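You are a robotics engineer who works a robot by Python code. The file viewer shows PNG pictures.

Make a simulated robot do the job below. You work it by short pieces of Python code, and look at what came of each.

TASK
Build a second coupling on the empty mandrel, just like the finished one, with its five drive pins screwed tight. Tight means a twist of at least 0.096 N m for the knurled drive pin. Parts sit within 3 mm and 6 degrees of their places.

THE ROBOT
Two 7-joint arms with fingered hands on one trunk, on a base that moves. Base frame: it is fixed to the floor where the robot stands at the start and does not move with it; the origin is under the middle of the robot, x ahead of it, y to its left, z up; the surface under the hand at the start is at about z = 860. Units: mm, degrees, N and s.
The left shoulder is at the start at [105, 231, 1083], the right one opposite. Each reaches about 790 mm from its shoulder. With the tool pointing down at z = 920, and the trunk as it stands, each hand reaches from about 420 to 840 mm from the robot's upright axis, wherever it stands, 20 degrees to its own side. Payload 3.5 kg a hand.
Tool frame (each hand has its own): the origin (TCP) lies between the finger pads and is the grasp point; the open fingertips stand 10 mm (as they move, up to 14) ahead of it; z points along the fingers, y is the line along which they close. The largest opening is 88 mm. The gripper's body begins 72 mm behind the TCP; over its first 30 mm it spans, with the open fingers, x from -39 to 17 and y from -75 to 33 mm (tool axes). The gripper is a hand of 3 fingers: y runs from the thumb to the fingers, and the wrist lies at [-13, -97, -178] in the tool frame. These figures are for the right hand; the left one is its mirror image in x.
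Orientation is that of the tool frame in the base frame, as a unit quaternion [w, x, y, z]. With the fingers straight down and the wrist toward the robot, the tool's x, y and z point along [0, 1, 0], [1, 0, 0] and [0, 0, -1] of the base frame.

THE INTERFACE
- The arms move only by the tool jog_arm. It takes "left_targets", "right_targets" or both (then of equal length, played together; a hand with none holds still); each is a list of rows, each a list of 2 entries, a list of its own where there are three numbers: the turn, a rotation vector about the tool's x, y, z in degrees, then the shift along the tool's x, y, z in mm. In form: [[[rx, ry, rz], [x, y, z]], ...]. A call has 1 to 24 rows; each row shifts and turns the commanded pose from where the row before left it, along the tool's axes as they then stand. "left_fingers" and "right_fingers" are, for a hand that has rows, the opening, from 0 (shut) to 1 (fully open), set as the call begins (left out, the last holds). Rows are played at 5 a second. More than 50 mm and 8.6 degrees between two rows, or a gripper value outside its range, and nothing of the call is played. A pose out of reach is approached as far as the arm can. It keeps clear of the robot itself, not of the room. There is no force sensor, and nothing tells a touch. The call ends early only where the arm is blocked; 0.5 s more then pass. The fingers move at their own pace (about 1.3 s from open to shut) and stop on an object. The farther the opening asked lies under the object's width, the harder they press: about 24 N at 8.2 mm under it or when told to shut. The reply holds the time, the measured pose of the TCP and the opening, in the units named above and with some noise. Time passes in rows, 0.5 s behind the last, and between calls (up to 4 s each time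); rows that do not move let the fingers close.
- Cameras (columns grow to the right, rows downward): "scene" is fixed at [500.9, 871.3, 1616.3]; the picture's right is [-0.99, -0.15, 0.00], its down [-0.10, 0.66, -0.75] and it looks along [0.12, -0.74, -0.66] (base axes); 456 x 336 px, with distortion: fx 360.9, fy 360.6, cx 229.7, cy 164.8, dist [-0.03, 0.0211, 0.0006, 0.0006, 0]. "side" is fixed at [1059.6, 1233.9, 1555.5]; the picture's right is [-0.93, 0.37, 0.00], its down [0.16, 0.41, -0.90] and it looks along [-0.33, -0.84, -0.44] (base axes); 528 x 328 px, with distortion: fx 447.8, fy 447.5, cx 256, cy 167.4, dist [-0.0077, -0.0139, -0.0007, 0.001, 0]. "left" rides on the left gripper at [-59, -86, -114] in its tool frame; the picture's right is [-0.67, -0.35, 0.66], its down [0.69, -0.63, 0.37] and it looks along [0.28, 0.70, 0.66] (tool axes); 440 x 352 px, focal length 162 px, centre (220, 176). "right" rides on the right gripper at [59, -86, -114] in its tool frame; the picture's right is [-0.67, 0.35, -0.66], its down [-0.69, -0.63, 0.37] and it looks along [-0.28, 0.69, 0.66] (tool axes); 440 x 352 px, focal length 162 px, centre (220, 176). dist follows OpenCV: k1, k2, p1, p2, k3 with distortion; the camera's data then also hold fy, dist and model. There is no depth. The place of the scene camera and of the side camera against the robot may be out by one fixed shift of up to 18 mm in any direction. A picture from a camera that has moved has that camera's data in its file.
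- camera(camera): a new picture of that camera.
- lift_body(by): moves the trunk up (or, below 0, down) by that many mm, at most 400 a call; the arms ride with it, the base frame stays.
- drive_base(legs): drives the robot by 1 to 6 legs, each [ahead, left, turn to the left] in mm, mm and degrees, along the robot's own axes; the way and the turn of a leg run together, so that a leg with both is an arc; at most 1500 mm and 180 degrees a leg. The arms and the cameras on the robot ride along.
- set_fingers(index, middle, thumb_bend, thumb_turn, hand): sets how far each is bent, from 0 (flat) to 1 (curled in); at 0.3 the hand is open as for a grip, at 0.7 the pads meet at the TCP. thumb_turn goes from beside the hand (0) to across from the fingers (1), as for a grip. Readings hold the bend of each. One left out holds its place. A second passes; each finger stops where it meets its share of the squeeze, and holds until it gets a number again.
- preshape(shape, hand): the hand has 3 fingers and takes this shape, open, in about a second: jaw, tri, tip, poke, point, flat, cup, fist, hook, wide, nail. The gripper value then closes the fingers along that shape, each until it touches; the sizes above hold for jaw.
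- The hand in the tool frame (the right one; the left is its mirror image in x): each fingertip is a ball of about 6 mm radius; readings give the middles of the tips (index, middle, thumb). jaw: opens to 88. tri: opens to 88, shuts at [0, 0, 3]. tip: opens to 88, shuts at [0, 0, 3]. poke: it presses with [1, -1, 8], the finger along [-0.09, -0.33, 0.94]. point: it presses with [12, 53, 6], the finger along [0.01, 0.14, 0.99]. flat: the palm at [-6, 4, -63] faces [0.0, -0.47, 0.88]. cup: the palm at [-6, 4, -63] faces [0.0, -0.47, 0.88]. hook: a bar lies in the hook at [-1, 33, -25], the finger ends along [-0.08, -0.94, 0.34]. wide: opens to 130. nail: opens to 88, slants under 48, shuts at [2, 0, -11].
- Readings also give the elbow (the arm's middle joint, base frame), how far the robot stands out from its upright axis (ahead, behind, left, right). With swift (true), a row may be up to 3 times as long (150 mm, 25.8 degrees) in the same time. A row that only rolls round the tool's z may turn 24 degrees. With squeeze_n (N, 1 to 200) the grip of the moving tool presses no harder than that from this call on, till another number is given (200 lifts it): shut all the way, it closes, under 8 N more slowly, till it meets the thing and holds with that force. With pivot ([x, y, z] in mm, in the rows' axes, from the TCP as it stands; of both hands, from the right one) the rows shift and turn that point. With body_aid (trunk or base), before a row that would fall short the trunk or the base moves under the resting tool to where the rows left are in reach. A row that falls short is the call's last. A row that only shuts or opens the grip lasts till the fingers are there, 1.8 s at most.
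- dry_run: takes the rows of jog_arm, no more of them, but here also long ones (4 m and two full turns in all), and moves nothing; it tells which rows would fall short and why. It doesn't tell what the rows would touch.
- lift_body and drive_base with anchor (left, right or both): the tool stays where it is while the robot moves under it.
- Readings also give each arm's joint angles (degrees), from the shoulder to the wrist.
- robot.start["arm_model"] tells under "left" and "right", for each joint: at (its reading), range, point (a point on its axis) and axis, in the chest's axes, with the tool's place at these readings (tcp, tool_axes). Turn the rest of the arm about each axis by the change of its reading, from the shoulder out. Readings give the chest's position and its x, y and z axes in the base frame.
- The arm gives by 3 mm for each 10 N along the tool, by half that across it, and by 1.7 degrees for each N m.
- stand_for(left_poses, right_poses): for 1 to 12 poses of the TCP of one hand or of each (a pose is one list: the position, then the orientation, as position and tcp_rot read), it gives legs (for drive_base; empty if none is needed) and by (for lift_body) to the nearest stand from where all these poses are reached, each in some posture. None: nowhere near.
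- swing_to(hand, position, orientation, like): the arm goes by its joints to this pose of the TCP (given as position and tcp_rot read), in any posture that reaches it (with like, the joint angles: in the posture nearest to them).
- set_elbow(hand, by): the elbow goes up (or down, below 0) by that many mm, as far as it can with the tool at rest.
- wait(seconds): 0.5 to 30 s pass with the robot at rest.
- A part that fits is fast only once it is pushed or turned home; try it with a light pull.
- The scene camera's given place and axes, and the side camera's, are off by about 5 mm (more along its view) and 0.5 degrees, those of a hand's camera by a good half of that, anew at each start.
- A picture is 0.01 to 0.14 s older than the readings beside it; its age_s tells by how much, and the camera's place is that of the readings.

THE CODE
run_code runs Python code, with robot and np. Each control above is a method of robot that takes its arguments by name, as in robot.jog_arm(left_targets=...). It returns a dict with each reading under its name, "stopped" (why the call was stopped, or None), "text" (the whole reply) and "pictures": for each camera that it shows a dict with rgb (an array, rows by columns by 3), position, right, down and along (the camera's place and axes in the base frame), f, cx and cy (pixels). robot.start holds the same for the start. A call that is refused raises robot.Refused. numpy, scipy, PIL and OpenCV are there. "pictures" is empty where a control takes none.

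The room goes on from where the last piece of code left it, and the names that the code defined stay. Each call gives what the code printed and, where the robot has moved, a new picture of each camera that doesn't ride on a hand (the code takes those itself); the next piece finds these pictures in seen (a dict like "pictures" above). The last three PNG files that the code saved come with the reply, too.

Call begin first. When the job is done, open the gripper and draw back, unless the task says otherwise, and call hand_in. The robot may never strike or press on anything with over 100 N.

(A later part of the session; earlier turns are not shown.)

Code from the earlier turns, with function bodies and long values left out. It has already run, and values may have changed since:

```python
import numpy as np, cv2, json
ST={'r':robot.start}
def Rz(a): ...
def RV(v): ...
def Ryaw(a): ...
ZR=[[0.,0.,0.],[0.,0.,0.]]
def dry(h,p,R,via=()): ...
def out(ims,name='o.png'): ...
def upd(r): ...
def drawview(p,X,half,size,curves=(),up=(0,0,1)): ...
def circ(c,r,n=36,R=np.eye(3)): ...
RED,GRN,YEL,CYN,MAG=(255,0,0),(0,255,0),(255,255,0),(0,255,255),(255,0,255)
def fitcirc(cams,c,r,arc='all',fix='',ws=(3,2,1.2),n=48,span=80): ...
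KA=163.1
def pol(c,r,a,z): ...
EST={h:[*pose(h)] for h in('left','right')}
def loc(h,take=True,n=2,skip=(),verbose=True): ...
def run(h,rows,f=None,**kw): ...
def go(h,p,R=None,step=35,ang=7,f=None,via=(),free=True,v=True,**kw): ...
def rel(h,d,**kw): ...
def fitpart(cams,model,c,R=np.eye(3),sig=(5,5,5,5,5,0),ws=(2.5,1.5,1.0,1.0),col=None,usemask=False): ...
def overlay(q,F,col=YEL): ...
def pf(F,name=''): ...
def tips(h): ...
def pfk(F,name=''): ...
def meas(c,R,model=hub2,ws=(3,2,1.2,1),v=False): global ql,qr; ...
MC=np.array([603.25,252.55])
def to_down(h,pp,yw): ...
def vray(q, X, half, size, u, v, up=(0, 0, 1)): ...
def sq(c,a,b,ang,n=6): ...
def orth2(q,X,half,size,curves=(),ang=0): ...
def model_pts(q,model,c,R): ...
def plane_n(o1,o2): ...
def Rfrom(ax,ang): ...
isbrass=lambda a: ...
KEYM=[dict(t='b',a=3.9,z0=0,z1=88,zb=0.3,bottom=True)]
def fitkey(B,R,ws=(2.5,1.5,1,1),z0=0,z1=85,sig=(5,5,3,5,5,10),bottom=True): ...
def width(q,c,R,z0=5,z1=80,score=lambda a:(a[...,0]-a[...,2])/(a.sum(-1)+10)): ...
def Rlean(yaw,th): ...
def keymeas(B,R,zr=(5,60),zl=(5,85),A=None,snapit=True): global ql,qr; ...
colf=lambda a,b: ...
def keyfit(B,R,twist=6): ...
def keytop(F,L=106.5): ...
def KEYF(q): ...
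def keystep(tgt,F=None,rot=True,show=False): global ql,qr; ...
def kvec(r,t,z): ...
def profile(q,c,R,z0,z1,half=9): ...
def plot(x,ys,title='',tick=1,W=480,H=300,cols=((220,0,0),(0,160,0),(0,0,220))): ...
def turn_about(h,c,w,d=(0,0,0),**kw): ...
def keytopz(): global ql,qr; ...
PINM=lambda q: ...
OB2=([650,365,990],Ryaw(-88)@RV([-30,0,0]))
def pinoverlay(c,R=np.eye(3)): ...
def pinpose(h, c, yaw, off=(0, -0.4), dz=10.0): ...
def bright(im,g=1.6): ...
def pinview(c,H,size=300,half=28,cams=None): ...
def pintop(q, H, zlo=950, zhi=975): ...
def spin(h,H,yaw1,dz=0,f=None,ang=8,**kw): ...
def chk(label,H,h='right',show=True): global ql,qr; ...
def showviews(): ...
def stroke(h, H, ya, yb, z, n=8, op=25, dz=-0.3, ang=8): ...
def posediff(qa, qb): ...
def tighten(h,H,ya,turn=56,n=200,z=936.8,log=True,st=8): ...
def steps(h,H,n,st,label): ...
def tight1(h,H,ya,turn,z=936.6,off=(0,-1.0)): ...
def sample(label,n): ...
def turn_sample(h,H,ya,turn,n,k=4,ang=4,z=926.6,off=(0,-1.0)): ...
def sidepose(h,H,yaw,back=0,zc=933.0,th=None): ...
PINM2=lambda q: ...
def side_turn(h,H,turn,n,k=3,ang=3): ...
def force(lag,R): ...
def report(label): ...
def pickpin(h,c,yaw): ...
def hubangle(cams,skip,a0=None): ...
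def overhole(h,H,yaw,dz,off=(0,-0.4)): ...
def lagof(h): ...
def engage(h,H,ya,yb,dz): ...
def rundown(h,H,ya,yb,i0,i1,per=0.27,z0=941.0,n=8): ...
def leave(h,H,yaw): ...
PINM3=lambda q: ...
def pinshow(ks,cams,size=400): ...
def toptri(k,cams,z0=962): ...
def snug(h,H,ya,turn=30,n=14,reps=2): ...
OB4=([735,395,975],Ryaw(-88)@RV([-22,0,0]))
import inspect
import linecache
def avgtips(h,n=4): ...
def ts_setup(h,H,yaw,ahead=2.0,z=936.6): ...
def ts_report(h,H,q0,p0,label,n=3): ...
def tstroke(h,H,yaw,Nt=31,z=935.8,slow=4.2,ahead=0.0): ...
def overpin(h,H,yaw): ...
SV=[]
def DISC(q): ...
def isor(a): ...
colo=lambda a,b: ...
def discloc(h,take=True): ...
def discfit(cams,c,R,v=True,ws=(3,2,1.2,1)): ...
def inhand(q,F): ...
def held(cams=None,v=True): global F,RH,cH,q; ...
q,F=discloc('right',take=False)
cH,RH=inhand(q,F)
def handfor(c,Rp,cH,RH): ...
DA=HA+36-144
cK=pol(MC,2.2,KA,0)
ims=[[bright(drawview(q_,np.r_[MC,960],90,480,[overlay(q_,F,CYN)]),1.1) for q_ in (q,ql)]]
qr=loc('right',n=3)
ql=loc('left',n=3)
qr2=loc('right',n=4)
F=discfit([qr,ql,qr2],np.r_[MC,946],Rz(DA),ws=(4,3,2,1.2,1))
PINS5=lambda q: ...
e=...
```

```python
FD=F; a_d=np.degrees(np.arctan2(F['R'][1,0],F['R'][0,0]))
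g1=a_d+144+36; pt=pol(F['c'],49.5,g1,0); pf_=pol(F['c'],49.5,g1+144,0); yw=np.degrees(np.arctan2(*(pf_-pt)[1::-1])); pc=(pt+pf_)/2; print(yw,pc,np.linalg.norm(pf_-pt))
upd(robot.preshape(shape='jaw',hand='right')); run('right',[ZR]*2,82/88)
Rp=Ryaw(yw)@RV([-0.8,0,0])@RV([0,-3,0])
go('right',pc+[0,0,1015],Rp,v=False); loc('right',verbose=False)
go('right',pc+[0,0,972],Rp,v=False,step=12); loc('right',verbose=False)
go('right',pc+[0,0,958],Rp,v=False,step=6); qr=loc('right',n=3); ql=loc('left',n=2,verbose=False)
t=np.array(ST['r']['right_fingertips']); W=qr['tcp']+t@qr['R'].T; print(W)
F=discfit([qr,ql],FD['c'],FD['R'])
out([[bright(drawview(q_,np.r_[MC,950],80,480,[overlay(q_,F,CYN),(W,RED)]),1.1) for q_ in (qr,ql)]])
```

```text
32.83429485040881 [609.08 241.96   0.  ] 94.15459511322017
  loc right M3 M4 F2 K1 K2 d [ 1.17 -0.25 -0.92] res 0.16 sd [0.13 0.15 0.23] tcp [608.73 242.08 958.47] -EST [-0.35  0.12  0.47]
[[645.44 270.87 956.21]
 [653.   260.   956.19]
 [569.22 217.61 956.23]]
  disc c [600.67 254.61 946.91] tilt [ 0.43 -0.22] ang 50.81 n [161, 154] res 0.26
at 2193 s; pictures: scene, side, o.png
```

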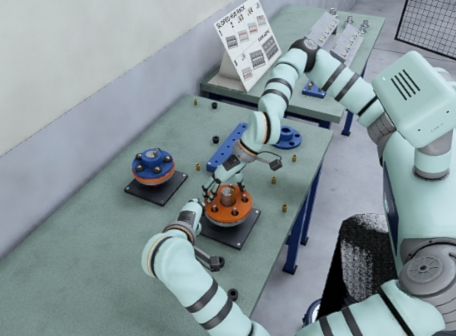

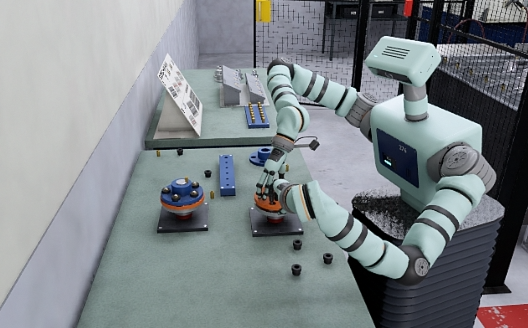

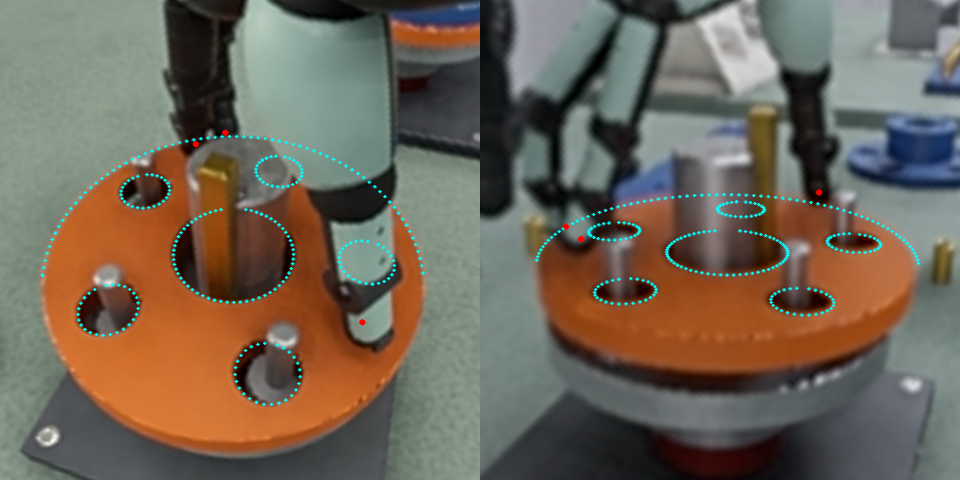

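```python
def PINS5(q): return [dict(t='s',z0=-20,z1=-3,r=3.72,off=pol((0,0),44.0,36+72*k,0)[:2],ds=1.5) for k in range(5)]
FP=fitpart(SV,PINS5,np.r_[MC,962.3],Rz(160.7),sig=(2,2,0,0,0,3),ws=(2,1.5,1,1)); pfk(FP,'pins')
PCN=FP['c'].copy(); HA=float(np.degrees(np.arctan2(FP['R'][1,0],FP['R'][0,0]))); DA=HA-108
def dstate():
    global qr,ql,F
    qr=loc('right',take=False,n=2,verbose=False); ql=loc('left',n=2,verbose=False,take=False)
    F=fitpart([qr,ql],DISC,F['c'],F['R'],sig=(5,5,8,5,5,4),ws=(4,3,2,1.2,1),col=colo); a=np.degrees(np.arctan2(F['R'][1,0],F['R'][0,0])); z=F['R'][:,2]
    print('  off',(F['c']-PCN)[:2].round(2),'z %.2f'%F['c'][2],'ang %.2f'%(a-DA),'tilt',np.degrees(np.array([-z[1],z[0]])).round(1),'lag',(qr['tcp']-EST['right'][0]).round(1),F['res'])
    return (F['c']-PCN)[:2],a-DA
rel('right',[0,0,-3],v=False,free=False); rel('right',[0,0,-2.7],v=False,free=False); e,da=dstate()
turn_about('right',F['c'],[0,0,-da*0.6],np.r_[-e*0.6,0]); e,da=dstate()
turn_about('right',F['c'],[0,0,-da],np.r_[-e,0]); e,da=dstate()
out([[bright(drawview(q_,np.r_[MC,950],80,480,[overlay(q_,F,CYN)]),1.1) for q_ in (qr,ql)]])
```

```text
pins c [603.1  252.25 962.3 ] tilt [-0.  0.] ang 160.42 n [78, 79, 104, 105] res 0.27
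  off [-2.16  2.22] z 947.05 ang -1.54 tilt [ 0.6 -0.2] lag [0.6 0.1 2. ] 0.24
  off [-1.99  2.01] z 947.12 ang -1.47 tilt [ 0.6 -0.2] lag [0.2 0.2 2.2] 0.24
  off [-1.93  1.92] z 947.14 ang -1.38 tilt [ 0.5 -0.1] lag [-0.1  0.2  2.4] 0.23
at 2195 s; pictures: scene, side, o.png
```

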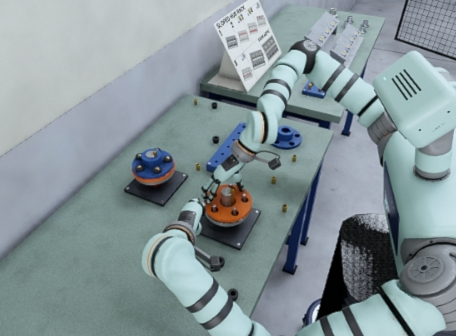

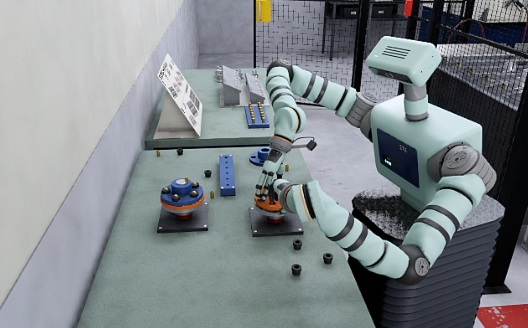

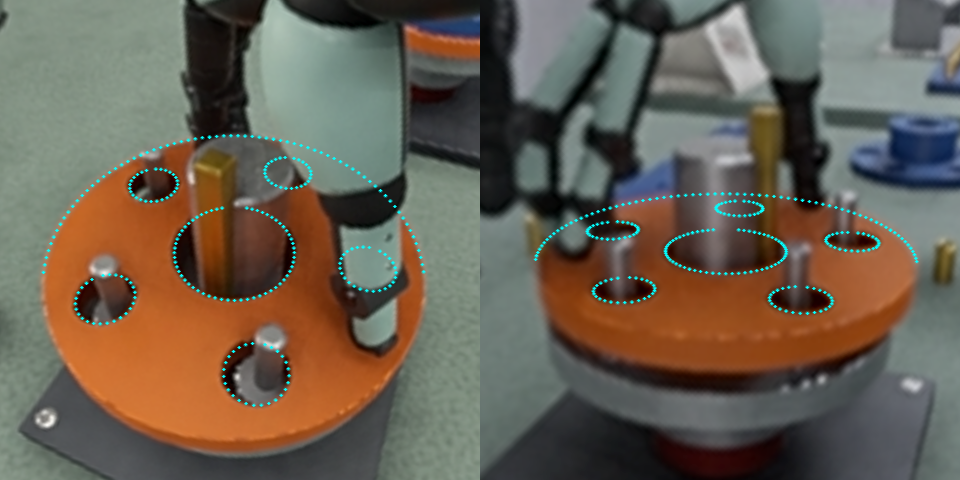

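```python
rel('right',[0,0,12],step=4,v=False); go('left',*OB4,v=False); e,da=dstate()
def vsetup(az,gap=2.5,f=70/88,zb=943.8):
    # push direction az; the hand pushes with its -x side (thumb + middle finger)
    global Rv_
    h='right'; run(h,[ZR]*2,f); t=np.array(ST['r'][h+'_fingertips']); a,b=t[2],t[1]; a=np.array([0,a[1],1.8]); b=np.array([-8.5,b[1],3.0])
    d=(b-a)[:2]; skew=np.degrees(np.arctan2(-d[0],d[1])); yaw=(az+90+skew+180)%360-180; R=Ryaw(yaw)
    mid=(a+b)/2; half=np.linalg.norm(d)/2; dist=np.sqrt((62+5.2)**2-half**2)+gap
    p=pol(F['c'],dist,az+180,zb)-R@mid; print('  yaw',yaw,'p',p,'chk',[np.linalg.norm((p+R@x-F['c'])[:2]).round(1) for x in (a,b)])
    return p,R
az=np.degrees(np.arctan2(-e[1],-e[0])); p,R=vsetup(az)
rel('right',[0,0,50],step=12,v=False)
go('right',np.r_[p[:2],1015],R,v=False); loc('right',verbose=False)
go('right',np.r_[p[:2],962],R,v=False,step=12); loc('right',verbose=False)
go('right',p,R,v=False,step=6); loc('right'); e,da=dstate()
t=np.array(ST['r']['right_fingertips']); W=qr['tcp']+t@qr['R'].T; print(np.linalg.norm((W-F['c'])[:,:2],axis=1),W[:,2])
out([[bright(drawview(q_,np.r_[MC,950],90,480,[overlay(q_,F,CYN),(W,RED)]),1.1) for q_ in (qr,ql)]])
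```

```text
off [-2.22  1.93] z 947.31 ang -1.19 tilt [ 0.4 -0.1] lag [ 0.6 -0.1 -0.4] 0.25
  yaw 54.84270110410404 p [556.27 293.5  946.2 ] chk [np.float64(69.2), np.float64(69.2)]
  loc right M3 M4 d [ 0.64  0.97 -1.22] res 0.17 sd [0.22 0.17 0.38] tcp [555.84 293.29 947.31] -EST [-0.44 -0.21  1.11]
  off [-1.73  1.97] z 947.70 ang -1.29 tilt [ 0.3 -0.3] lag [-0.  -0.   0.2] 0.18
[80.27 68.5  70.46] [943.13 944.44 943.27]
at 2204 s; pictures: scene, side, o.png
```

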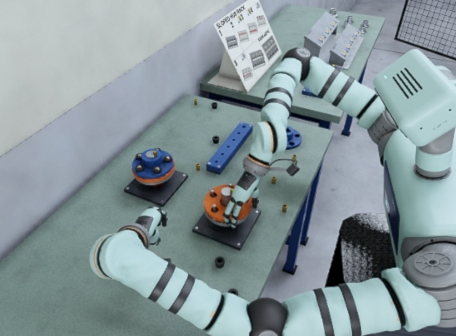

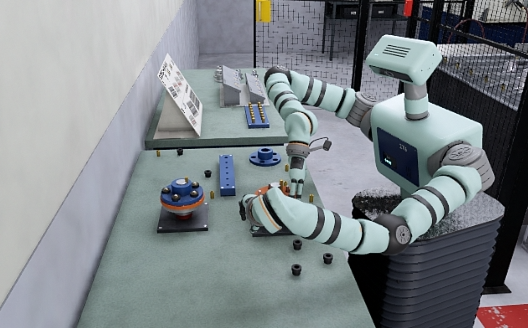

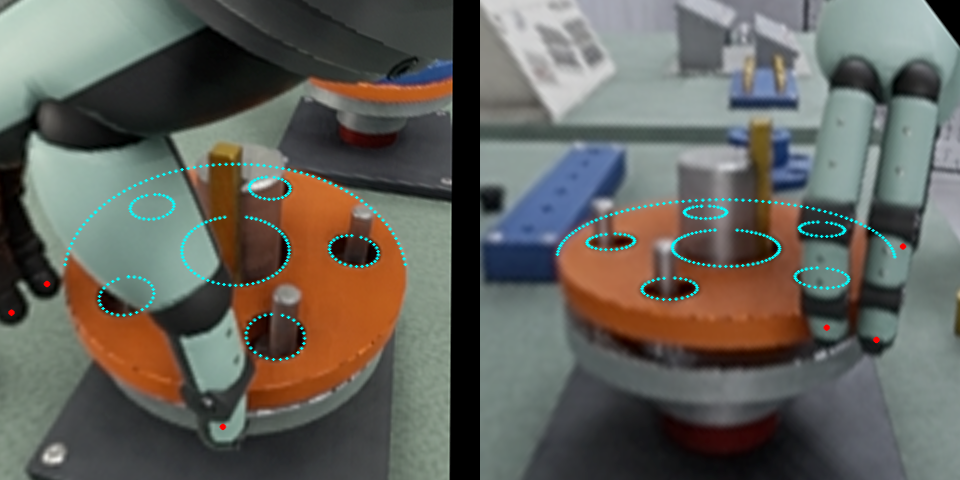

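```python
rel('right',EST['right'][1][:,1]*1.3,v=False,free=False)
for i in range(9):
    n_=np.linalg.norm(e); s=min(1,0.8/n_)
    turn_about('right',F['c'],[0,0,float(np.clip(-da*s,-0.5,0.5))*(1 if i>1 else 0)],np.r_[-e*s,0]); e,da=dstate()
    if F['c'][2]<944 or np.linalg.norm(e)<0.45: break
out([[bright(drawview(q_,np.r_[MC,950],90,480,[overlay(q_,F,CYN)]),1.1) for q_ in (qr,ql)]])
```

```text
off [-1.87  2.01] z 947.61 ang -1.36 tilt [ 0.4 -0.5] lag [ 0.1 -0.2 -0.1] 0.18
  off [-1.91  1.69] z 947.54 ang -1.26 tilt [ 0.4 -0.3] lag [-0.1 -0.6 -0.3] 0.16
  off [-2.01  1.94] z 947.59 ang -1.12 tilt [ 0.4 -0.5] lag [ 0.1 -0.1 -0.6] 0.16
  off [-1.66  1.4 ] z 947.38 ang -1.06 tilt [ 0.5 -0.3] lag [ 0.2 -0.1 -0.5] 0.18
  off [-1.22  1.32] z 947.50 ang -0.76 tilt [ 0.5 -0.3] lag [ 0.   0.3 -0.3] 0.18
  off [-0.74  1.02] z 947.45 ang -0.28 tilt [ 0.5 -0.4] lag [-0.1  0.3 -0.7] 0.19
  off [1.76 2.57] z 942.59 ang 2.00 tilt [ 2.1 -3.6] lag [ 0.4 -0.6 -0.2] 0.33
at 2208 s; pictures: scene, side, o.png
```

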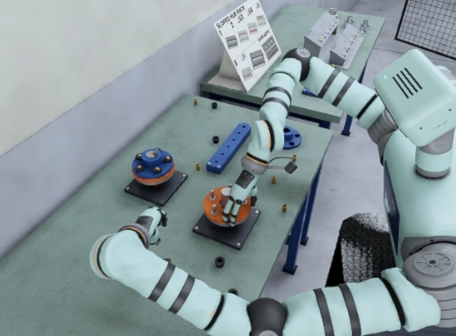

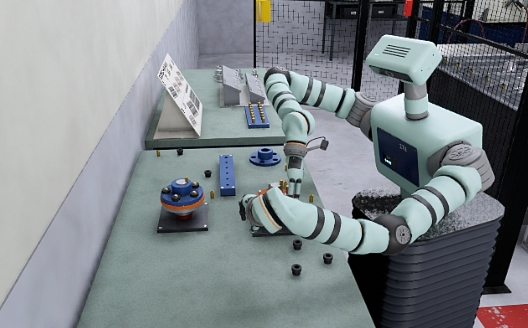

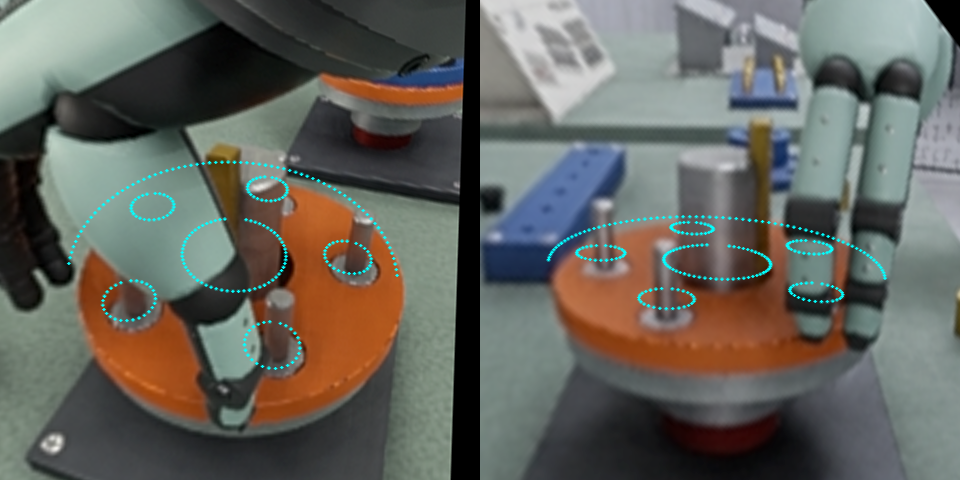

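```python
rel('right',[0,0,75],step=12,v=False)
F=dict(F,c=np.r_[PCN[:2],937.3],R=Rz(DA)); dstate()
ims=[[bright(drawview(q_,np.r_[MC,950],90,400,[overlay(q_,F,CYN)]),1.1) for q_ in (qr,ql)]]
BH=np.array([466.8,-147.9,899.5])
BV=[]
go('right',[560,130,1020],Ryaw(45),v=False); BV0=loc('right',n=3)
ims[0].append(bright(drawview(BV0,np.r_[MC,950],90,400,[overlay(BV0,F,CYN)]),1.1))
for p,yw in (([520,-100,965],10),([500,-130,950],60),([490,-120,960],-35)):
    d=dry('right',np.array(p,float),Ryaw(yw))
    if d.startswith('every'):
        go('right',p,Ryaw(yw),v=False); BV.append(loc('right',n=4)); print(ST['r']['right_joint angles'],ST['r']['right_elbow'])
    else: print('skip',p,yw,d[:200])
ims.append([bright(drawview(q_,BH-[0,0,15],85,400,[]),1.3) for q_ in (BV*3)[:3]]); out(ims)
```

```text
off [ 0.38 -0.27] z 936.84 ang 0.32 tilt [0.2 0.3] lag [ 0.1 -0.4 -0.9] 0.23
  loc right M2 M3 M4 K1 d [ 0.77  0.32 -0.35] res 0.1 sd [0.27 0.28 0.33] tcp [ 560.06  128.51 1018.29] -EST [ 0.17 -1.49 -1.57]
  loc right M2 F1 K1 K2 d [-1.21  1.01 -0.95] res 0.13 sd [0.48 0.35 0.45] tcp [ 518.75 -102.48  966.51] -EST [-0.9  -1.71  1.4 ]
[113.4, 121.8, -94.4, 131.2, 106.4, -61.5, 43.3] [162.3, -252.5, 1151.8]
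  loc right M2 M3 K2 K3 K4 d [ 0.36  0.39 -1.23] res 0.13 sd [0.36 0.21 0.33] tcp [ 501.63 -127.48  950.36] -EST [1.63 2.52 0.36]
[115.5, 119.6, -103.9, 112.5, 152.5, -71.2, -36.0] [175.2, -254.8, 1150.2]
  loc right K1 K3 K4 d [-1.62  1.04 -0.01] res 0.04 sd [0.25 0.33 0.29] tcp [ 489.68 -120.1   961.29] -EST [-0.32 -0.1   1.29]
[99.9, 119.5, -77.6, 141.7, 100.1, -92.8, 112.7] [176.0, -249.2, 1168.2]
at 2219 s; pictures: scene, side, o.png
```

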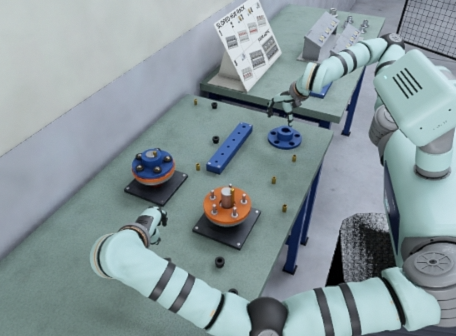

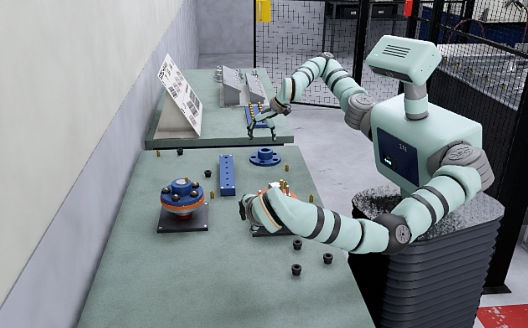

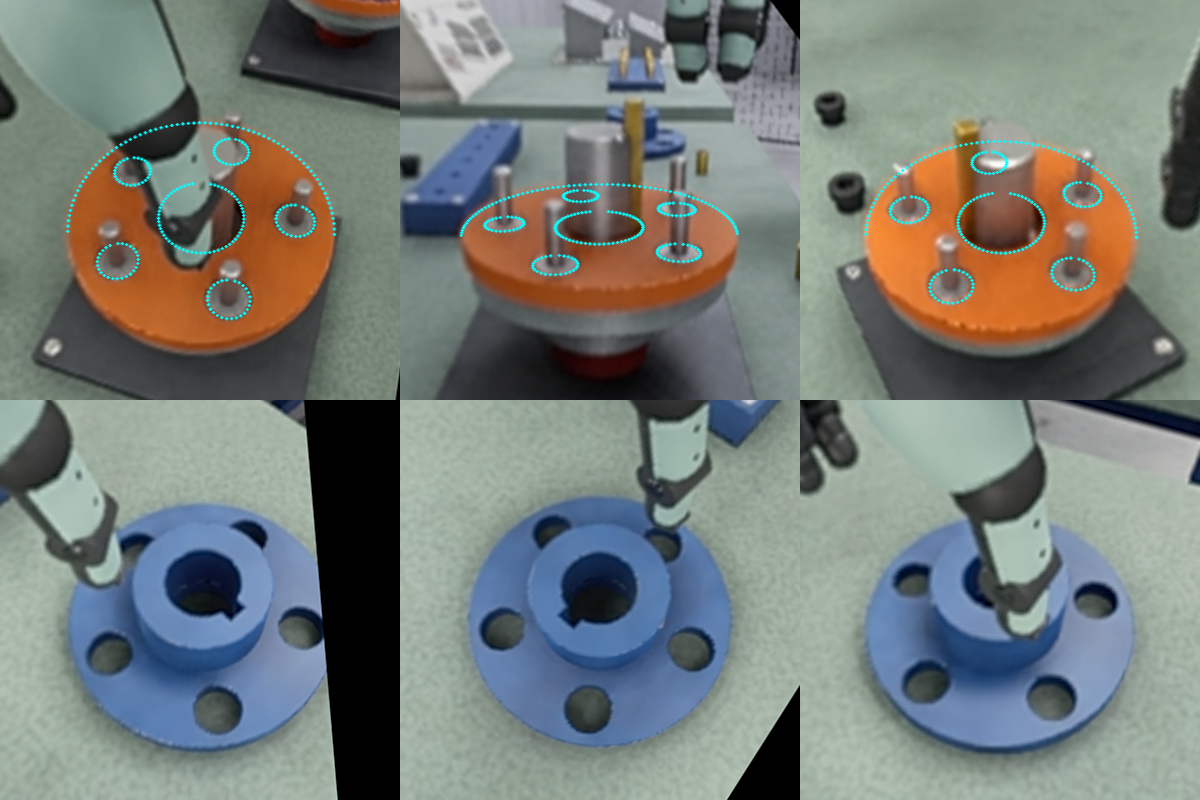

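```python
a=fitcirc(BV[:2],BH,15.3,'near',span=140); print('bore',a); BH=a[0][:3].copy()
print('boss',fitcirc(BV,BH,28,'all',span=100))
a=fitcirc(BV,np.r_[BH[:2],871],59,'far',span=110); print('flange',a)
zf=871.
for k in range(5):
    x=fitcirc(BV,pol(BH,44,160+36+72*k,zf),9.7,'all',n=24); d=x[0][:2]-BH[:2]; print(k,x,round(np.linalg.norm(d),2),round((np.degrees(np.arctan2(d[1],d[0]))-36-72*k)%360,1))
kw=lambda c,a:[(np.array([pol(c,0,0,c[2])+Rz(a)@np.array([x,y,0]) for x,y in [(15,4.2),(17,4.2),(19.5,4.2),(19.5,2),(19.5,0),(19.5,-2),(19.5,-4.2),(17,-4.2),(15,-4.2)]]),RED)]
out([[bright(orth2(q,BH,35,400,[(circ(BH,28,60),CYN),(circ(BH,15.3,36),CYN)]+kw(BH,160)),1.3) for q in BV],[bright(orth2(q,np.r_[BH[:2],zf],70,400,[(circ(np.r_[BH[:2],zf],59,90),CYN)]+[(circ(pol(BH,44,160+36+72*k,zf),9.7,20),CYN) for k in range(5)]),1.3) for q in BV]])
```

```text
bore (array([ 465.78, -148.02,  901.64,   14.8 ]), 0.14, 71)
boss (array([ 466.28, -147.8 ,  900.7 ,   28.07]), 0.26, 108)
flange (array([ 466.21, -148.28,  872.71,   58.86]), 0.14, 63)
0 (array([ 424.28, -160.45,  872.66,    9.86]), 0.25, 63) 43.32 160.7
1 (array([ 464.86, -191.75,  873.72,    9.89]), 0.12, 40) 43.74 160.8
2 (array([ 509.03, -163.  ,  870.47,    9.27]), 0.1, 35) 45.78 160.9
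3 (array([ 493.36, -112.63,  871.59,    9.67]), 0.16, 68) 44.87 160.1
4 (array([ 441.43, -111.53,  871.6 ,    9.82]), 0.17, 73) 43.86 159.7
at 2219 s; pictures: o.png
```

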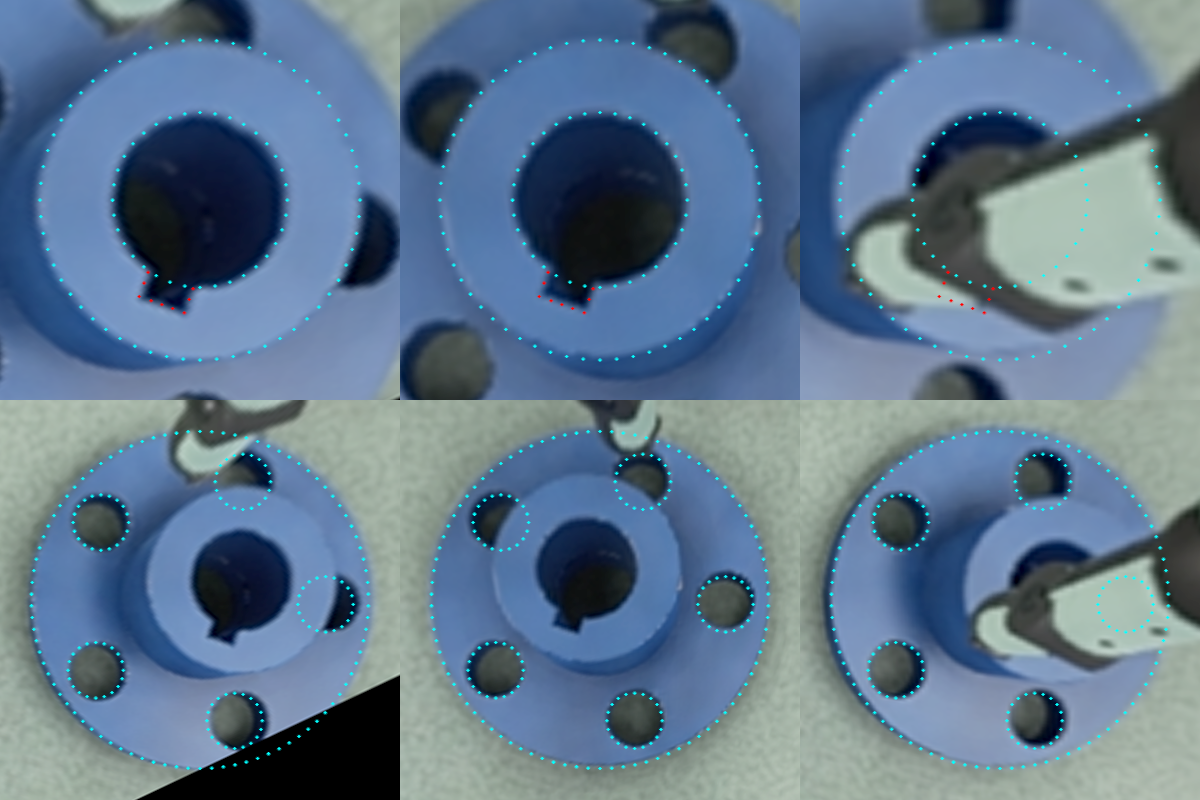

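```python
BH=np.array([466.15,-148.0,900.3]); BA_=160.3
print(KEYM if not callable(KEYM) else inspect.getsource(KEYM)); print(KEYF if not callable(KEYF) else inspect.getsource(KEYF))
for yw in (52.3,-19.7):
    print(yw,dry('right',np.r_[MC,967],Ryaw(yw),via=[(BH+[0,0,50],Ryaw(yw)),(BH+[0,0,-10],Ryaw(yw)),(BH+[0,0,140],Ryaw(yw)),(np.r_[MC,1050],Ryaw(yw))]).split('\n')[0][:250])
hits=[k for k in linecache.cache if k.startswith('code') and 'KEYF' in ''.join(linecache.cache[k][2])]; print(hits); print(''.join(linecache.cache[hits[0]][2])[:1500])
```

```text
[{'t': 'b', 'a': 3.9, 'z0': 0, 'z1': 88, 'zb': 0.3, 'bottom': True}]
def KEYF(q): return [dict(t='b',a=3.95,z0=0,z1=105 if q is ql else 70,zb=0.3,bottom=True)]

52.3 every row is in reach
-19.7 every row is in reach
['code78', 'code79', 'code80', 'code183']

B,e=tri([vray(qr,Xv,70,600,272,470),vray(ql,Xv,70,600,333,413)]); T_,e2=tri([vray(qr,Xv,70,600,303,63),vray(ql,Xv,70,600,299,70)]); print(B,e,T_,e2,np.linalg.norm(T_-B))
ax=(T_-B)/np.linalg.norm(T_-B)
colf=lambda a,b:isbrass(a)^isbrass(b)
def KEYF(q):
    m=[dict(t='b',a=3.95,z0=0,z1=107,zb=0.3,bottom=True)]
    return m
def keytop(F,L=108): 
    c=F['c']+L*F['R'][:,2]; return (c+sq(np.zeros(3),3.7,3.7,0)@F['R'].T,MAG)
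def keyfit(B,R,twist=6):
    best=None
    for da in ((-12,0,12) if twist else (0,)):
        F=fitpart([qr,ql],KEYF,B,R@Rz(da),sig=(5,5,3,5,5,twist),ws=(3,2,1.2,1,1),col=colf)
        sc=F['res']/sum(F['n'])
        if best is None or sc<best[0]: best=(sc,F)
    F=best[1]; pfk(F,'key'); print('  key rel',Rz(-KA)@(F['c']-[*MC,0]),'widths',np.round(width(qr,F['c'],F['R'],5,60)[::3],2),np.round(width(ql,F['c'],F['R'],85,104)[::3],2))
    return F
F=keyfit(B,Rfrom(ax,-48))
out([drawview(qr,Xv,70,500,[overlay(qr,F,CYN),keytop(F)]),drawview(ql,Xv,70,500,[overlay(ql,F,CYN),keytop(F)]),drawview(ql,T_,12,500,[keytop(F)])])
at 2219 s; pictures: scene, side
```

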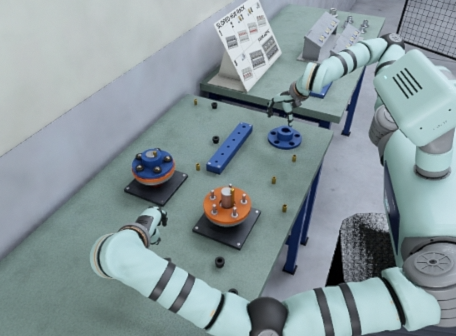

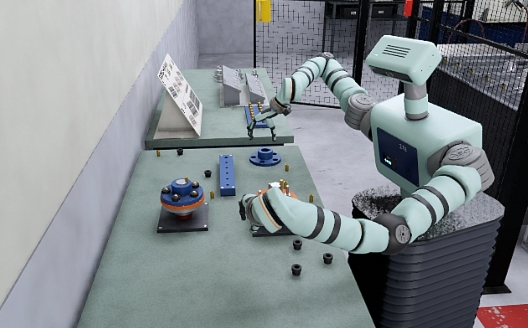

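```python
KV=[]
go('right',[600,205,1015],Ryaw(60)@RV([-10,0,0]),via=[([540,50,1030],Ryaw(30))],v=False); KV.append(loc('right',n=5))
go('right',[625,262,1022],Ryaw(20),v=False); KV.append(loc('right',n=5))
go('right',[560,100,1030],Ryaw(45),v=False)
go('left',[640,295,1015],Ryaw(-85)@RV([-10,0,0]),v=False); KV.append(loc('left',n=5))
colf=lambda a,b:isbrass(a)^isbrass(b)
def KEYT(q): return [dict(t='b',a=3.9,z0=-30,z1=-1.5,ds=1.0)]
def keyfit2(cams,c=None):
    FK_=fitpart(cams,KEYT,pol(MC,15.3,KA,994) if c is None else c,Rz(KA),sig=(3,3,0,0.5,0.5,3),ws=(2.5,1.5,1,1),col=colf); pfk(FK_,'key'); print('  key rel',(Rz(-KA)@(FK_['c']-[*MC,0])).round(2)); return FK_
FKY=keyfit2(KV)
print(fitcirc(KV,np.r_[MC,981.3],15,'far',fix='zr',span=110))
MAND=lambda q:[dict(t='s',z0=-35,z1=-3,r=15.0,ds=1.0)]
FM=fitpart(KV,MAND,np.r_[MC,982],sig=(2,2,0,0,0,0),ws=(2,1.5,1),col=lambda a,b:~isbrass(a)&~isbrass(b)); pf(FM,'mandrel')
out([bright(drawview(q_,pol(MC,8,KA,982),32,440,[overlay(q_,FKY,CYN),overlay(q_,FM,MAG),(FKY['c']+sq(np.zeros(3),3.9,3.9,0)@FKY['R'].T,RED)]),1.2) for q_ in KV])
```

```text
loc right M2 M3 M4 F2 d [ 0.9  -0.56 -1.64] res 0.18 sd [0.21 0.22 0.31] tcp [ 599.79  206.45 1013.78] -EST [-0.11  1.14 -1.29]
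  loc right M3 M4 F1 F2 K1 K2 d [ 1.    0.48 -1.01] res 0.12 sd [0.2  0.22 0.28] tcp [ 624.79  260.48 1022.35] -EST [ 0.14 -0.79  0.14]
  loc left M1 M3 M4 K2 d [ 0.46  0.87 -0.02] res 0.09 sd [0.22 0.21 0.35] tcp [ 639.93  293.67 1014.46] -EST [-0.07 -1.08 -0.54]
key c [588.05 257.14 994.  ] tilt [0.01 0.19] ang 164.4 n [17, 11, 24] res 0.27
  key rel [ 15.88   0.03 994.  ]
(array([602.98, 252.83, 981.3 ,  15.  ]), 0.18, 63)
mandrel c [601.57 253.13 982.  ] rot [0. 0. 0.] n [0, 10, 3] res 0.15
at 2228 s; pictures: scene, side, o.png
```

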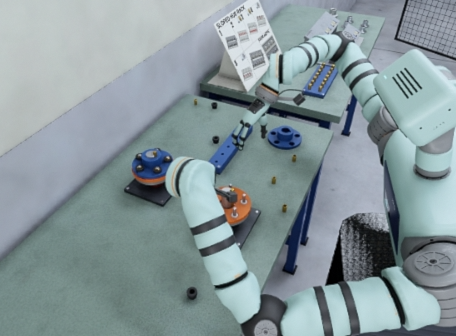

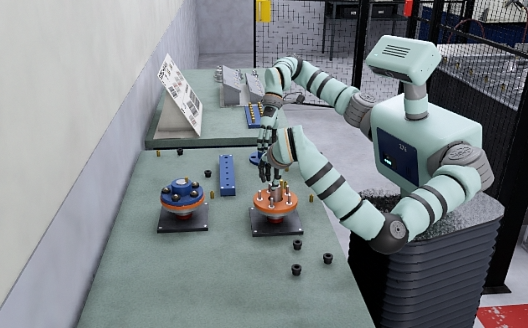

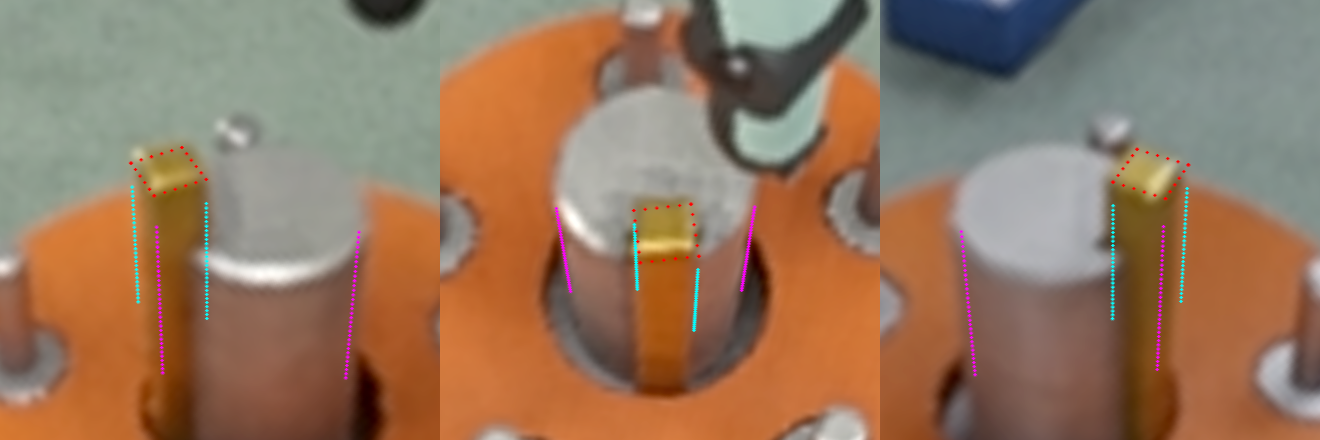

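```python
def PINS5(q): return [dict(t='s',z0=-20,z1=-3,r=3.72,off=pol((0,0),44.0,36+72*k,0)[:2],ds=1.5) for k in range(5)]
def hubnow(cams):
    F=fitpart(cams,DISC,np.r_[PCN[:2],937.0],Rz(HA-108),sig=(2,2,1,0,0,3),ws=(3,2,1.2,1),col=colo); a=np.degrees(np.arctan2(F['R'][1,0],F['R'][0,0]))+108
    print('  disc',F['c'],round(a,2),F['res']); return a
hubnow(KV)
Hk=pol(PCN,44,HA+180,0); R=Ryaw(-110); ey=R[:,1]
go('left',Hk-8*ey+[0,0,1015],R,f=30/88,v=False); loc('left',verbose=False)
go('left',Hk-8*ey+[0,0,975],R,v=False,step=12); loc('left',verbose=False)
go('left',Hk-8*ey+[0,0,953],R,v=False,step=8); ql=loc('left'); tips('left')
for i in range(9):
    rel('left',-ey*(3 if i==0 else 1.0),v=False,free=False); ql=loc('left',take=False,verbose=False); qr=loc('right',take=False,verbose=False); a=hubnow([ql,qr])
    if a>162.5: break
rel('left',ey*5,v=False); rel('left',[0,0,65],step=12,v=False); ql=loc('left',n=3); HA=hubnow([ql,qr])
out([bright(drawview(q_,np.r_[MC,950],80,440,[]),1.2) for q_ in (ql,qr)])
```

```text
disc [603.37 252.47 936.44] 160.84 0.25
  loc left M1 M4 F1 d [ 0.28  1.   -0.31] res 0.12 sd [0.16 0.13 0.23] tcp [647.22 244.74 952.8 ] -EST [-0.08 -0.29 -0.2 ]
   left tri 29.1 [0.56, 0.57, 0.57, 1.0] [[-7.0, 20.9, 2.5], [6.8, 20.7, 2.1], [-1.0, -22.0, 2.1]]
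  disc [603.26 252.31 937.19] 160.65 0.23
  disc [603.22 252.38 937.28] 160.8 0.23
  disc [603.32 252.42 937.19] 160.72 0.23
  disc [603.21 252.4  937.34] 160.7 0.21
  disc [603.27 252.5  937.04] 160.68 0.22
  disc [603.28 252.36 937.23] 160.7 0.22
  disc [603.33 252.47 937.16] 160.7 0.23
  disc [603.26 252.42 937.26] 160.77 0.23
  disc [603.24 252.41 937.31] 160.76 0.2
  loc left M1 M4 F1 K1 d [-1.33 -0.12 -0.74] res 0.21 sd [0.25 0.2  0.32] tcp [ 648.91  250.08 1018.98] -EST [-0.69 -0.07  1.03]
  disc [603.35 252.43 937.25] 160.85 0.21
at 2239 s; pictures: scene, side, o.png
```

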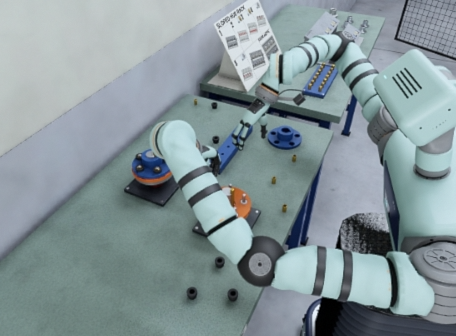

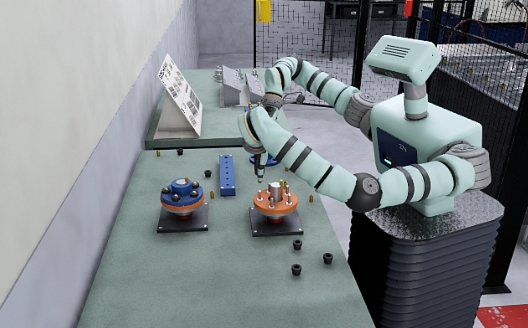

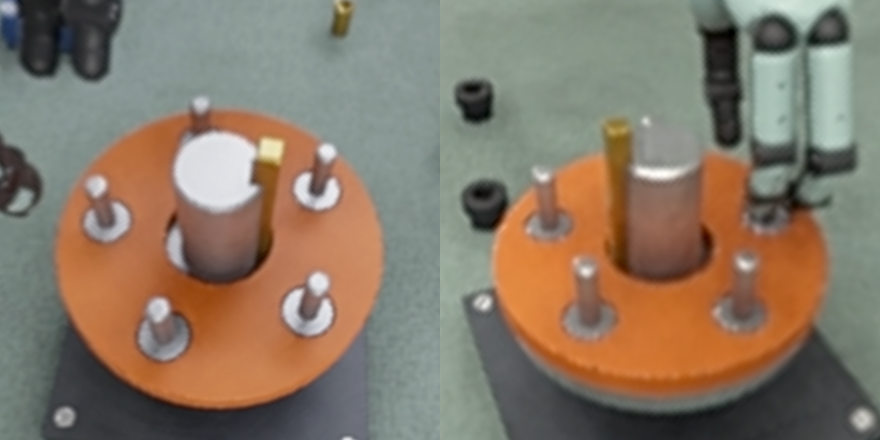

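```python
go('left',Hk+[0,0,975],R,v=False,step=12); loc('left',verbose=False)
go('left',Hk+[0,0,953],R,v=False,step=8); ql=loc('left')
run('left',[ZR],0.0,squeeze_n=6); run('left',[ZR]*3,0.0); tips('left')
for i in range(5):
    rel('left',-ey*1.0,v=False,free=False); ql=loc('left',take=False,verbose=False); qr=loc('right',take=False,verbose=False); a=hubnow([ql,qr]); lag=R.T@(ql['tcp']-EST['left'][0]); print('   lag',lag.round(1),ST['r']['left_fingertips'])
    if a>162.5 or lag[1]>2.0: break
run('left',[ZR]*3,28/88); rel('left',[0,0,65],step=12,v=False); ql=loc('left',n=3); HA=hubnow([ql,qr])
FP=fitpart([ql,qr],PINS5,np.r_[PCN[:2],962.3],Rz(HA),sig=(2,2,0,0,0,3),ws=(2,1.5,1,1)); pfk(FP,'pins')
```

```text
loc left M1 M4 F1 d [-1.45 -0.55  0.73] res 0.14 sd [0.16 0.13 0.24] tcp [645.33 237.16 952.75] -EST [ 0.77 -0.35 -0.25]
   left tri 0.2 [0.69, 0.72, 0.69, 1.0] [[-6.9, 6.9, 4.4], [7.5, -0.6, 3.8], [0.1, -7.0, 2.4]]
  disc [603.26 252.43 937.18] 160.96 0.22
   lag [-0.2 -0.5 -0. ] [[-6.9, 6.9, 4.4], [7.5, -0.6, 3.8], [0.1, -7.0, 2.4]]
  disc [603.28 252.35 937.16] 160.85 0.23
   lag [-0.2  0.1 -0.2] [[-6.9, 6.9, 4.4], [7.5, -0.6, 3.8], [0.1, -7.0, 2.4]]
  disc [603.29 252.62 937.25] 161.47 0.24
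   lag [-0.5 -0.1 -0.3] [[-6.9, 6.9, 4.4], [7.5, -0.6, 3.8], [0.2, -5.7, 1.8]]
  disc [603.31 252.79 937.11] 161.94 0.23
   lag [-0.3  0.4  0.1] [[-8.0, 7.0, 2.9], [7.6, -0.4, 2.3], [0.2, -5.7, 1.8]]
  disc [603.25 252.78 936.95] 162.01 0.26
   lag [-0.5  0.1 -0.5] [[-8.3, 8.4, 4.0], [7.6, -0.4, 3.1], [0.1, -5.0, 1.4]]
  loc left M1 M4 F1 K1 d [-0.56  0.6   0.42] res 0.14 sd [0.25 0.2  0.3 ] tcp [ 647.72  242.29 1018.15] -EST [0.26 0.23 0.16]
  disc [603.47 252.68 936.93] 162.0 0.25
pins c [603.65 252.64 962.3 ] tilt [-0.  0.] ang 161.82 n [105, 90] res 0.18
at 2250 s; pictures: scene, side
```

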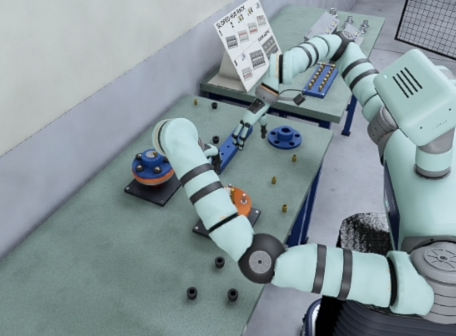

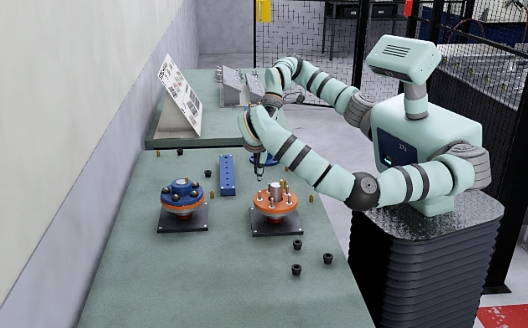

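```python
HA=161.9; PCN=np.array([603.35,252.55,962.3])
go('left',*OB2,via=[([660,320,1030],Ryaw(-90))],v=False); loc('left')
ZF=-28.2; ZB=-40.3
def BLUE(q):
    m=[dict(t='c',z=0,r=28.0,arc='far',span=90,ds=2),dict(t='c',z=0,r=15.2,arc='near',span=175,ds=1.5),dict(t='c',z=ZF,r=58.9,arc='far',span=100,ds=3),dict(t='s',z0=-22,z1=-3,r=28.0,ds=2),dict(t='c',z=ZB+0.3,r=58.8,arc='near',span=70,ds=3)]
    for k in range(5): m.append(dict(t='c',z=ZF,r=9.8,arc='near',span=175,ds=2,off=pol((0,0),44.0,36+72*k,0)[:2]))
    return m
def isbl(a): return (a[:,2]>1.25*a[:,0])&(a[:,2]>1.1*a[:,1])
colb=lambda a,b: isbl(a)|isbl(b)
FB=fitpart(BV,BLUE,BH,Rz(BA_),sig=(3,3,3,0,0,3),ws=(3,2,1.2,1),col=colb); pfk(FB,'blue')
yw=float(np.degrees(np.arctan2(FB['R'][1,0],FB['R'][0,0])))-108; BH=FB['c'].copy()
upd(robot.preshape(shape='jaw',hand='right'))
Rb=Ryaw(yw); pb=BH+Rb@np.array([1.0,0,0])
go('right',pb+[0,0,40],Rb,f=74/88,via=[([500,-60,1000],Rb)],v=False); loc('right')
go('right',pb+[0,0,10],Rb,step=10,v=False); loc('right',verbose=False)
go('right',pb+[0,0,-10.5],Rb,step=7,v=False); qr=loc('right',n=3)
F=fitpart([qr],BLUE,BH,FB['R'],sig=(3,3,3,0,0,3),ws=(3,2,1.2,1),col=colb); pfk(F,'blue'); print(inhand(qr,F)[0]); tips('right'); print(ST['r']['right_joint angles'])
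out([bright(drawview(qr,BH-[0,0,15],80,500,[overlay(qr,F,CYN)]),1.2),bright(drawview(BV[1],BH-[0,0,15],80,500,[overlay(BV[1],FB,CYN)]),1.2)])
```

```text
loc left M1 M3 M4 F2 K2 d [ 0.48  0.65 -0.39] res 0.13 sd [0.22 0.32 0.35] tcp [650.57 364.43 989.88] -EST [ 0.08 -0.39 -0.29]
blue c [ 466.33 -147.96  900.44] tilt [-0.  0.] ang 160.68 n [291, 337, 266] res 0.25
  loc right M2 M3 K1 K2 K4 d [ 0.24  0.16 -1.98] res 0.15 sd [0.43 0.32 0.35] tcp [ 464.01 -147.4   941.24] -EST [-0.89 -0.24  0.51]
  loc right M2 M3 K1 K3 d [ 0.2  -0.54 -1.18] res 0.07 sd [0.45 0.24 0.31] tcp [ 464.7  -148.26  890.49] -EST [-0.84 -0.91  0.56]
blue c [ 466.04 -147.7   899.79] tilt [-0.  0.] ang 160.57 n [244] res 0.26
[-0.72  1.25 -9.3 ]
   right jaw 73.0 [0.37, 0.37, 0.38, 0.98] [[4.6, 41.7, 3.6], [-8.4, 43.8, 3.2], [-0.2, -42.8, 2.7]]
[98.6, 125.9, -101.8, 118.8, 148.7, -55.4, -46.3]
at 2258 s; pictures: scene, side, o.png
```

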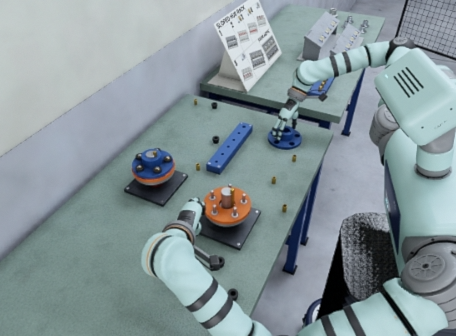

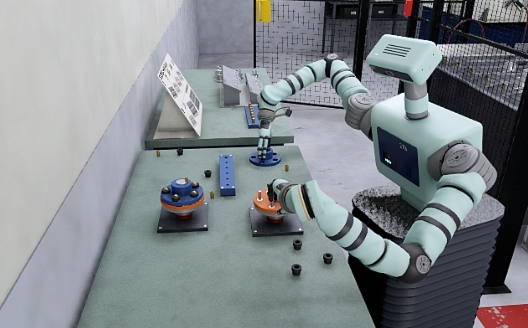

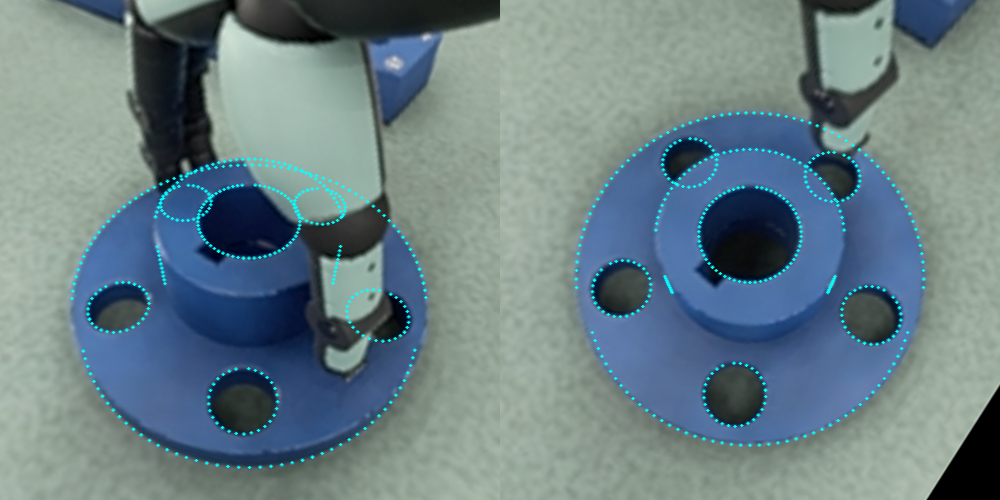

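```python
def BLUE(q,R=None):
    m=[dict(t='c',z=0,r=28.0,arc='far',span=90,ds=2),dict(t='c',z=0,r=15.2,arc='near',span=175,ds=1.5),dict(t='c',z=ZF,r=58.9,arc='far',span=100,ds=3),dict(t='s',z0=-22,z1=-3,r=28.0,ds=2),dict(t='c',z=ZB+0.3,r=58.8,arc='near',span=70,ds=3),dict(t='c',z=ZF,r=58.9,arc='near',span=60,ds=4),dict(t='c',z=0,r=28.0,arc='near',span=70,ds=3)]
    dv=q['position']-CUR['c']; a0=np.degrees(np.arctan2(dv[1],dv[0])); ah=np.degrees(np.arctan2(CUR['R'][1,0],CUR['R'][0,0]))
    for k in range(5):
        if abs((ah+36+72*k-a0+180)%360-180)<118: m.append(dict(t='c',z=ZF,r=9.8,arc='near',span=175,ds=1.5,off=pol((0,0),44.0,36+72*k,0)[:2]))
    return m
CUR=dict(c=F['c'],R=F['R'])
cH,RH=inhand(qr,F)
def bheld(both=False,v=True,n=2,ws=(3,2,1.2,1)):
    global cH,RH,qr,ql,F,CUR
    qr=loc('right',take=False,verbose=False,n=n); cams=[qr]
    if both: ql=loc('left',take=False,verbose=False,n=n); cams.append(ql)
    CUR=dict(c=qr['tcp']+qr['R']@cH,R=qr['R']@RH)
    F=fitpart(cams,BLUE,CUR['c'],CUR['R'],sig=(5,5,5,4,4,4),ws=ws,col=colb); cH,RH=inhand(qr,F)
    if v: pfk(F,'  blue'); print('     cH',cH,'lag',qr['tcp']-EST['right'][0],qr['nlm'],ST['r']['right_gripper_width'],ST['r']['right_fingertips'])
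    return F
run('right',[ZR],0.0,squeeze_n=24); run('right',[ZR]*3,0.0); bheld()
rel('right',[0,0,8],step=2,v=False,free=False); bheld(); rel('right',[0,0,10],step=3,v=False,free=False); bheld()
upd(robot.wait(seconds=6)); bheld()
out([bright(drawview(qr,F['c']-[0,0,15],80,500,[overlay(qr,F,CYN)]),1.2)])
```

```text
blue c [ 466.62 -147.76  899.37] tilt [ 0.01 -0.09] ang 160.53 n [306] res 0.22
     cH [-1.19  1.2  -9.06] lag [-0.    0.15 -0.09] 5 44.5 [[5.3, 30.6, 3.3], [-9.4, 30.3, 3.2], [-0.2, -29.9, 3.7]]
  blue c [ 466.9  -147.95  902.76] tilt [0.71 0.34] ang 160.36 n [315] res 0.23
     cH [-1.26  1.11 -8.05] lag [ 0.26  0.07 -3.69] 4 43.6 [[5.3, 30.6, 3.3], [-9.4, 30.3, 3.2], [-0.2, -29.9, 3.7]]
  blue c [ 467.82 -148.15  916.27] tilt [0.99 0.91] ang 162.48 n [312] res 0.23
     cH [-1.66  1.32 -7.93] lag [ 0.75 -0.05 -0.06] 5 43.3 [[5.3, 30.6, 3.3], [-8.9, 32.8, 4.3], [-1.7, -30.2, 3.8]]
  blue c [ 467.43 -148.06  915.87] tilt [0.86 0.96] ang 161.07 n [315] res 0.23
     cH [-1.24  1.45 -7.82] lag [ 0.61 -0.32 -0.35] 5 43.8 [[5.8, 31.3, 4.5], [-8.9, 32.8, 4.3], [0.0, -30.0, 2.8]]
at 2269 s; pictures: scene, side, o.png
```

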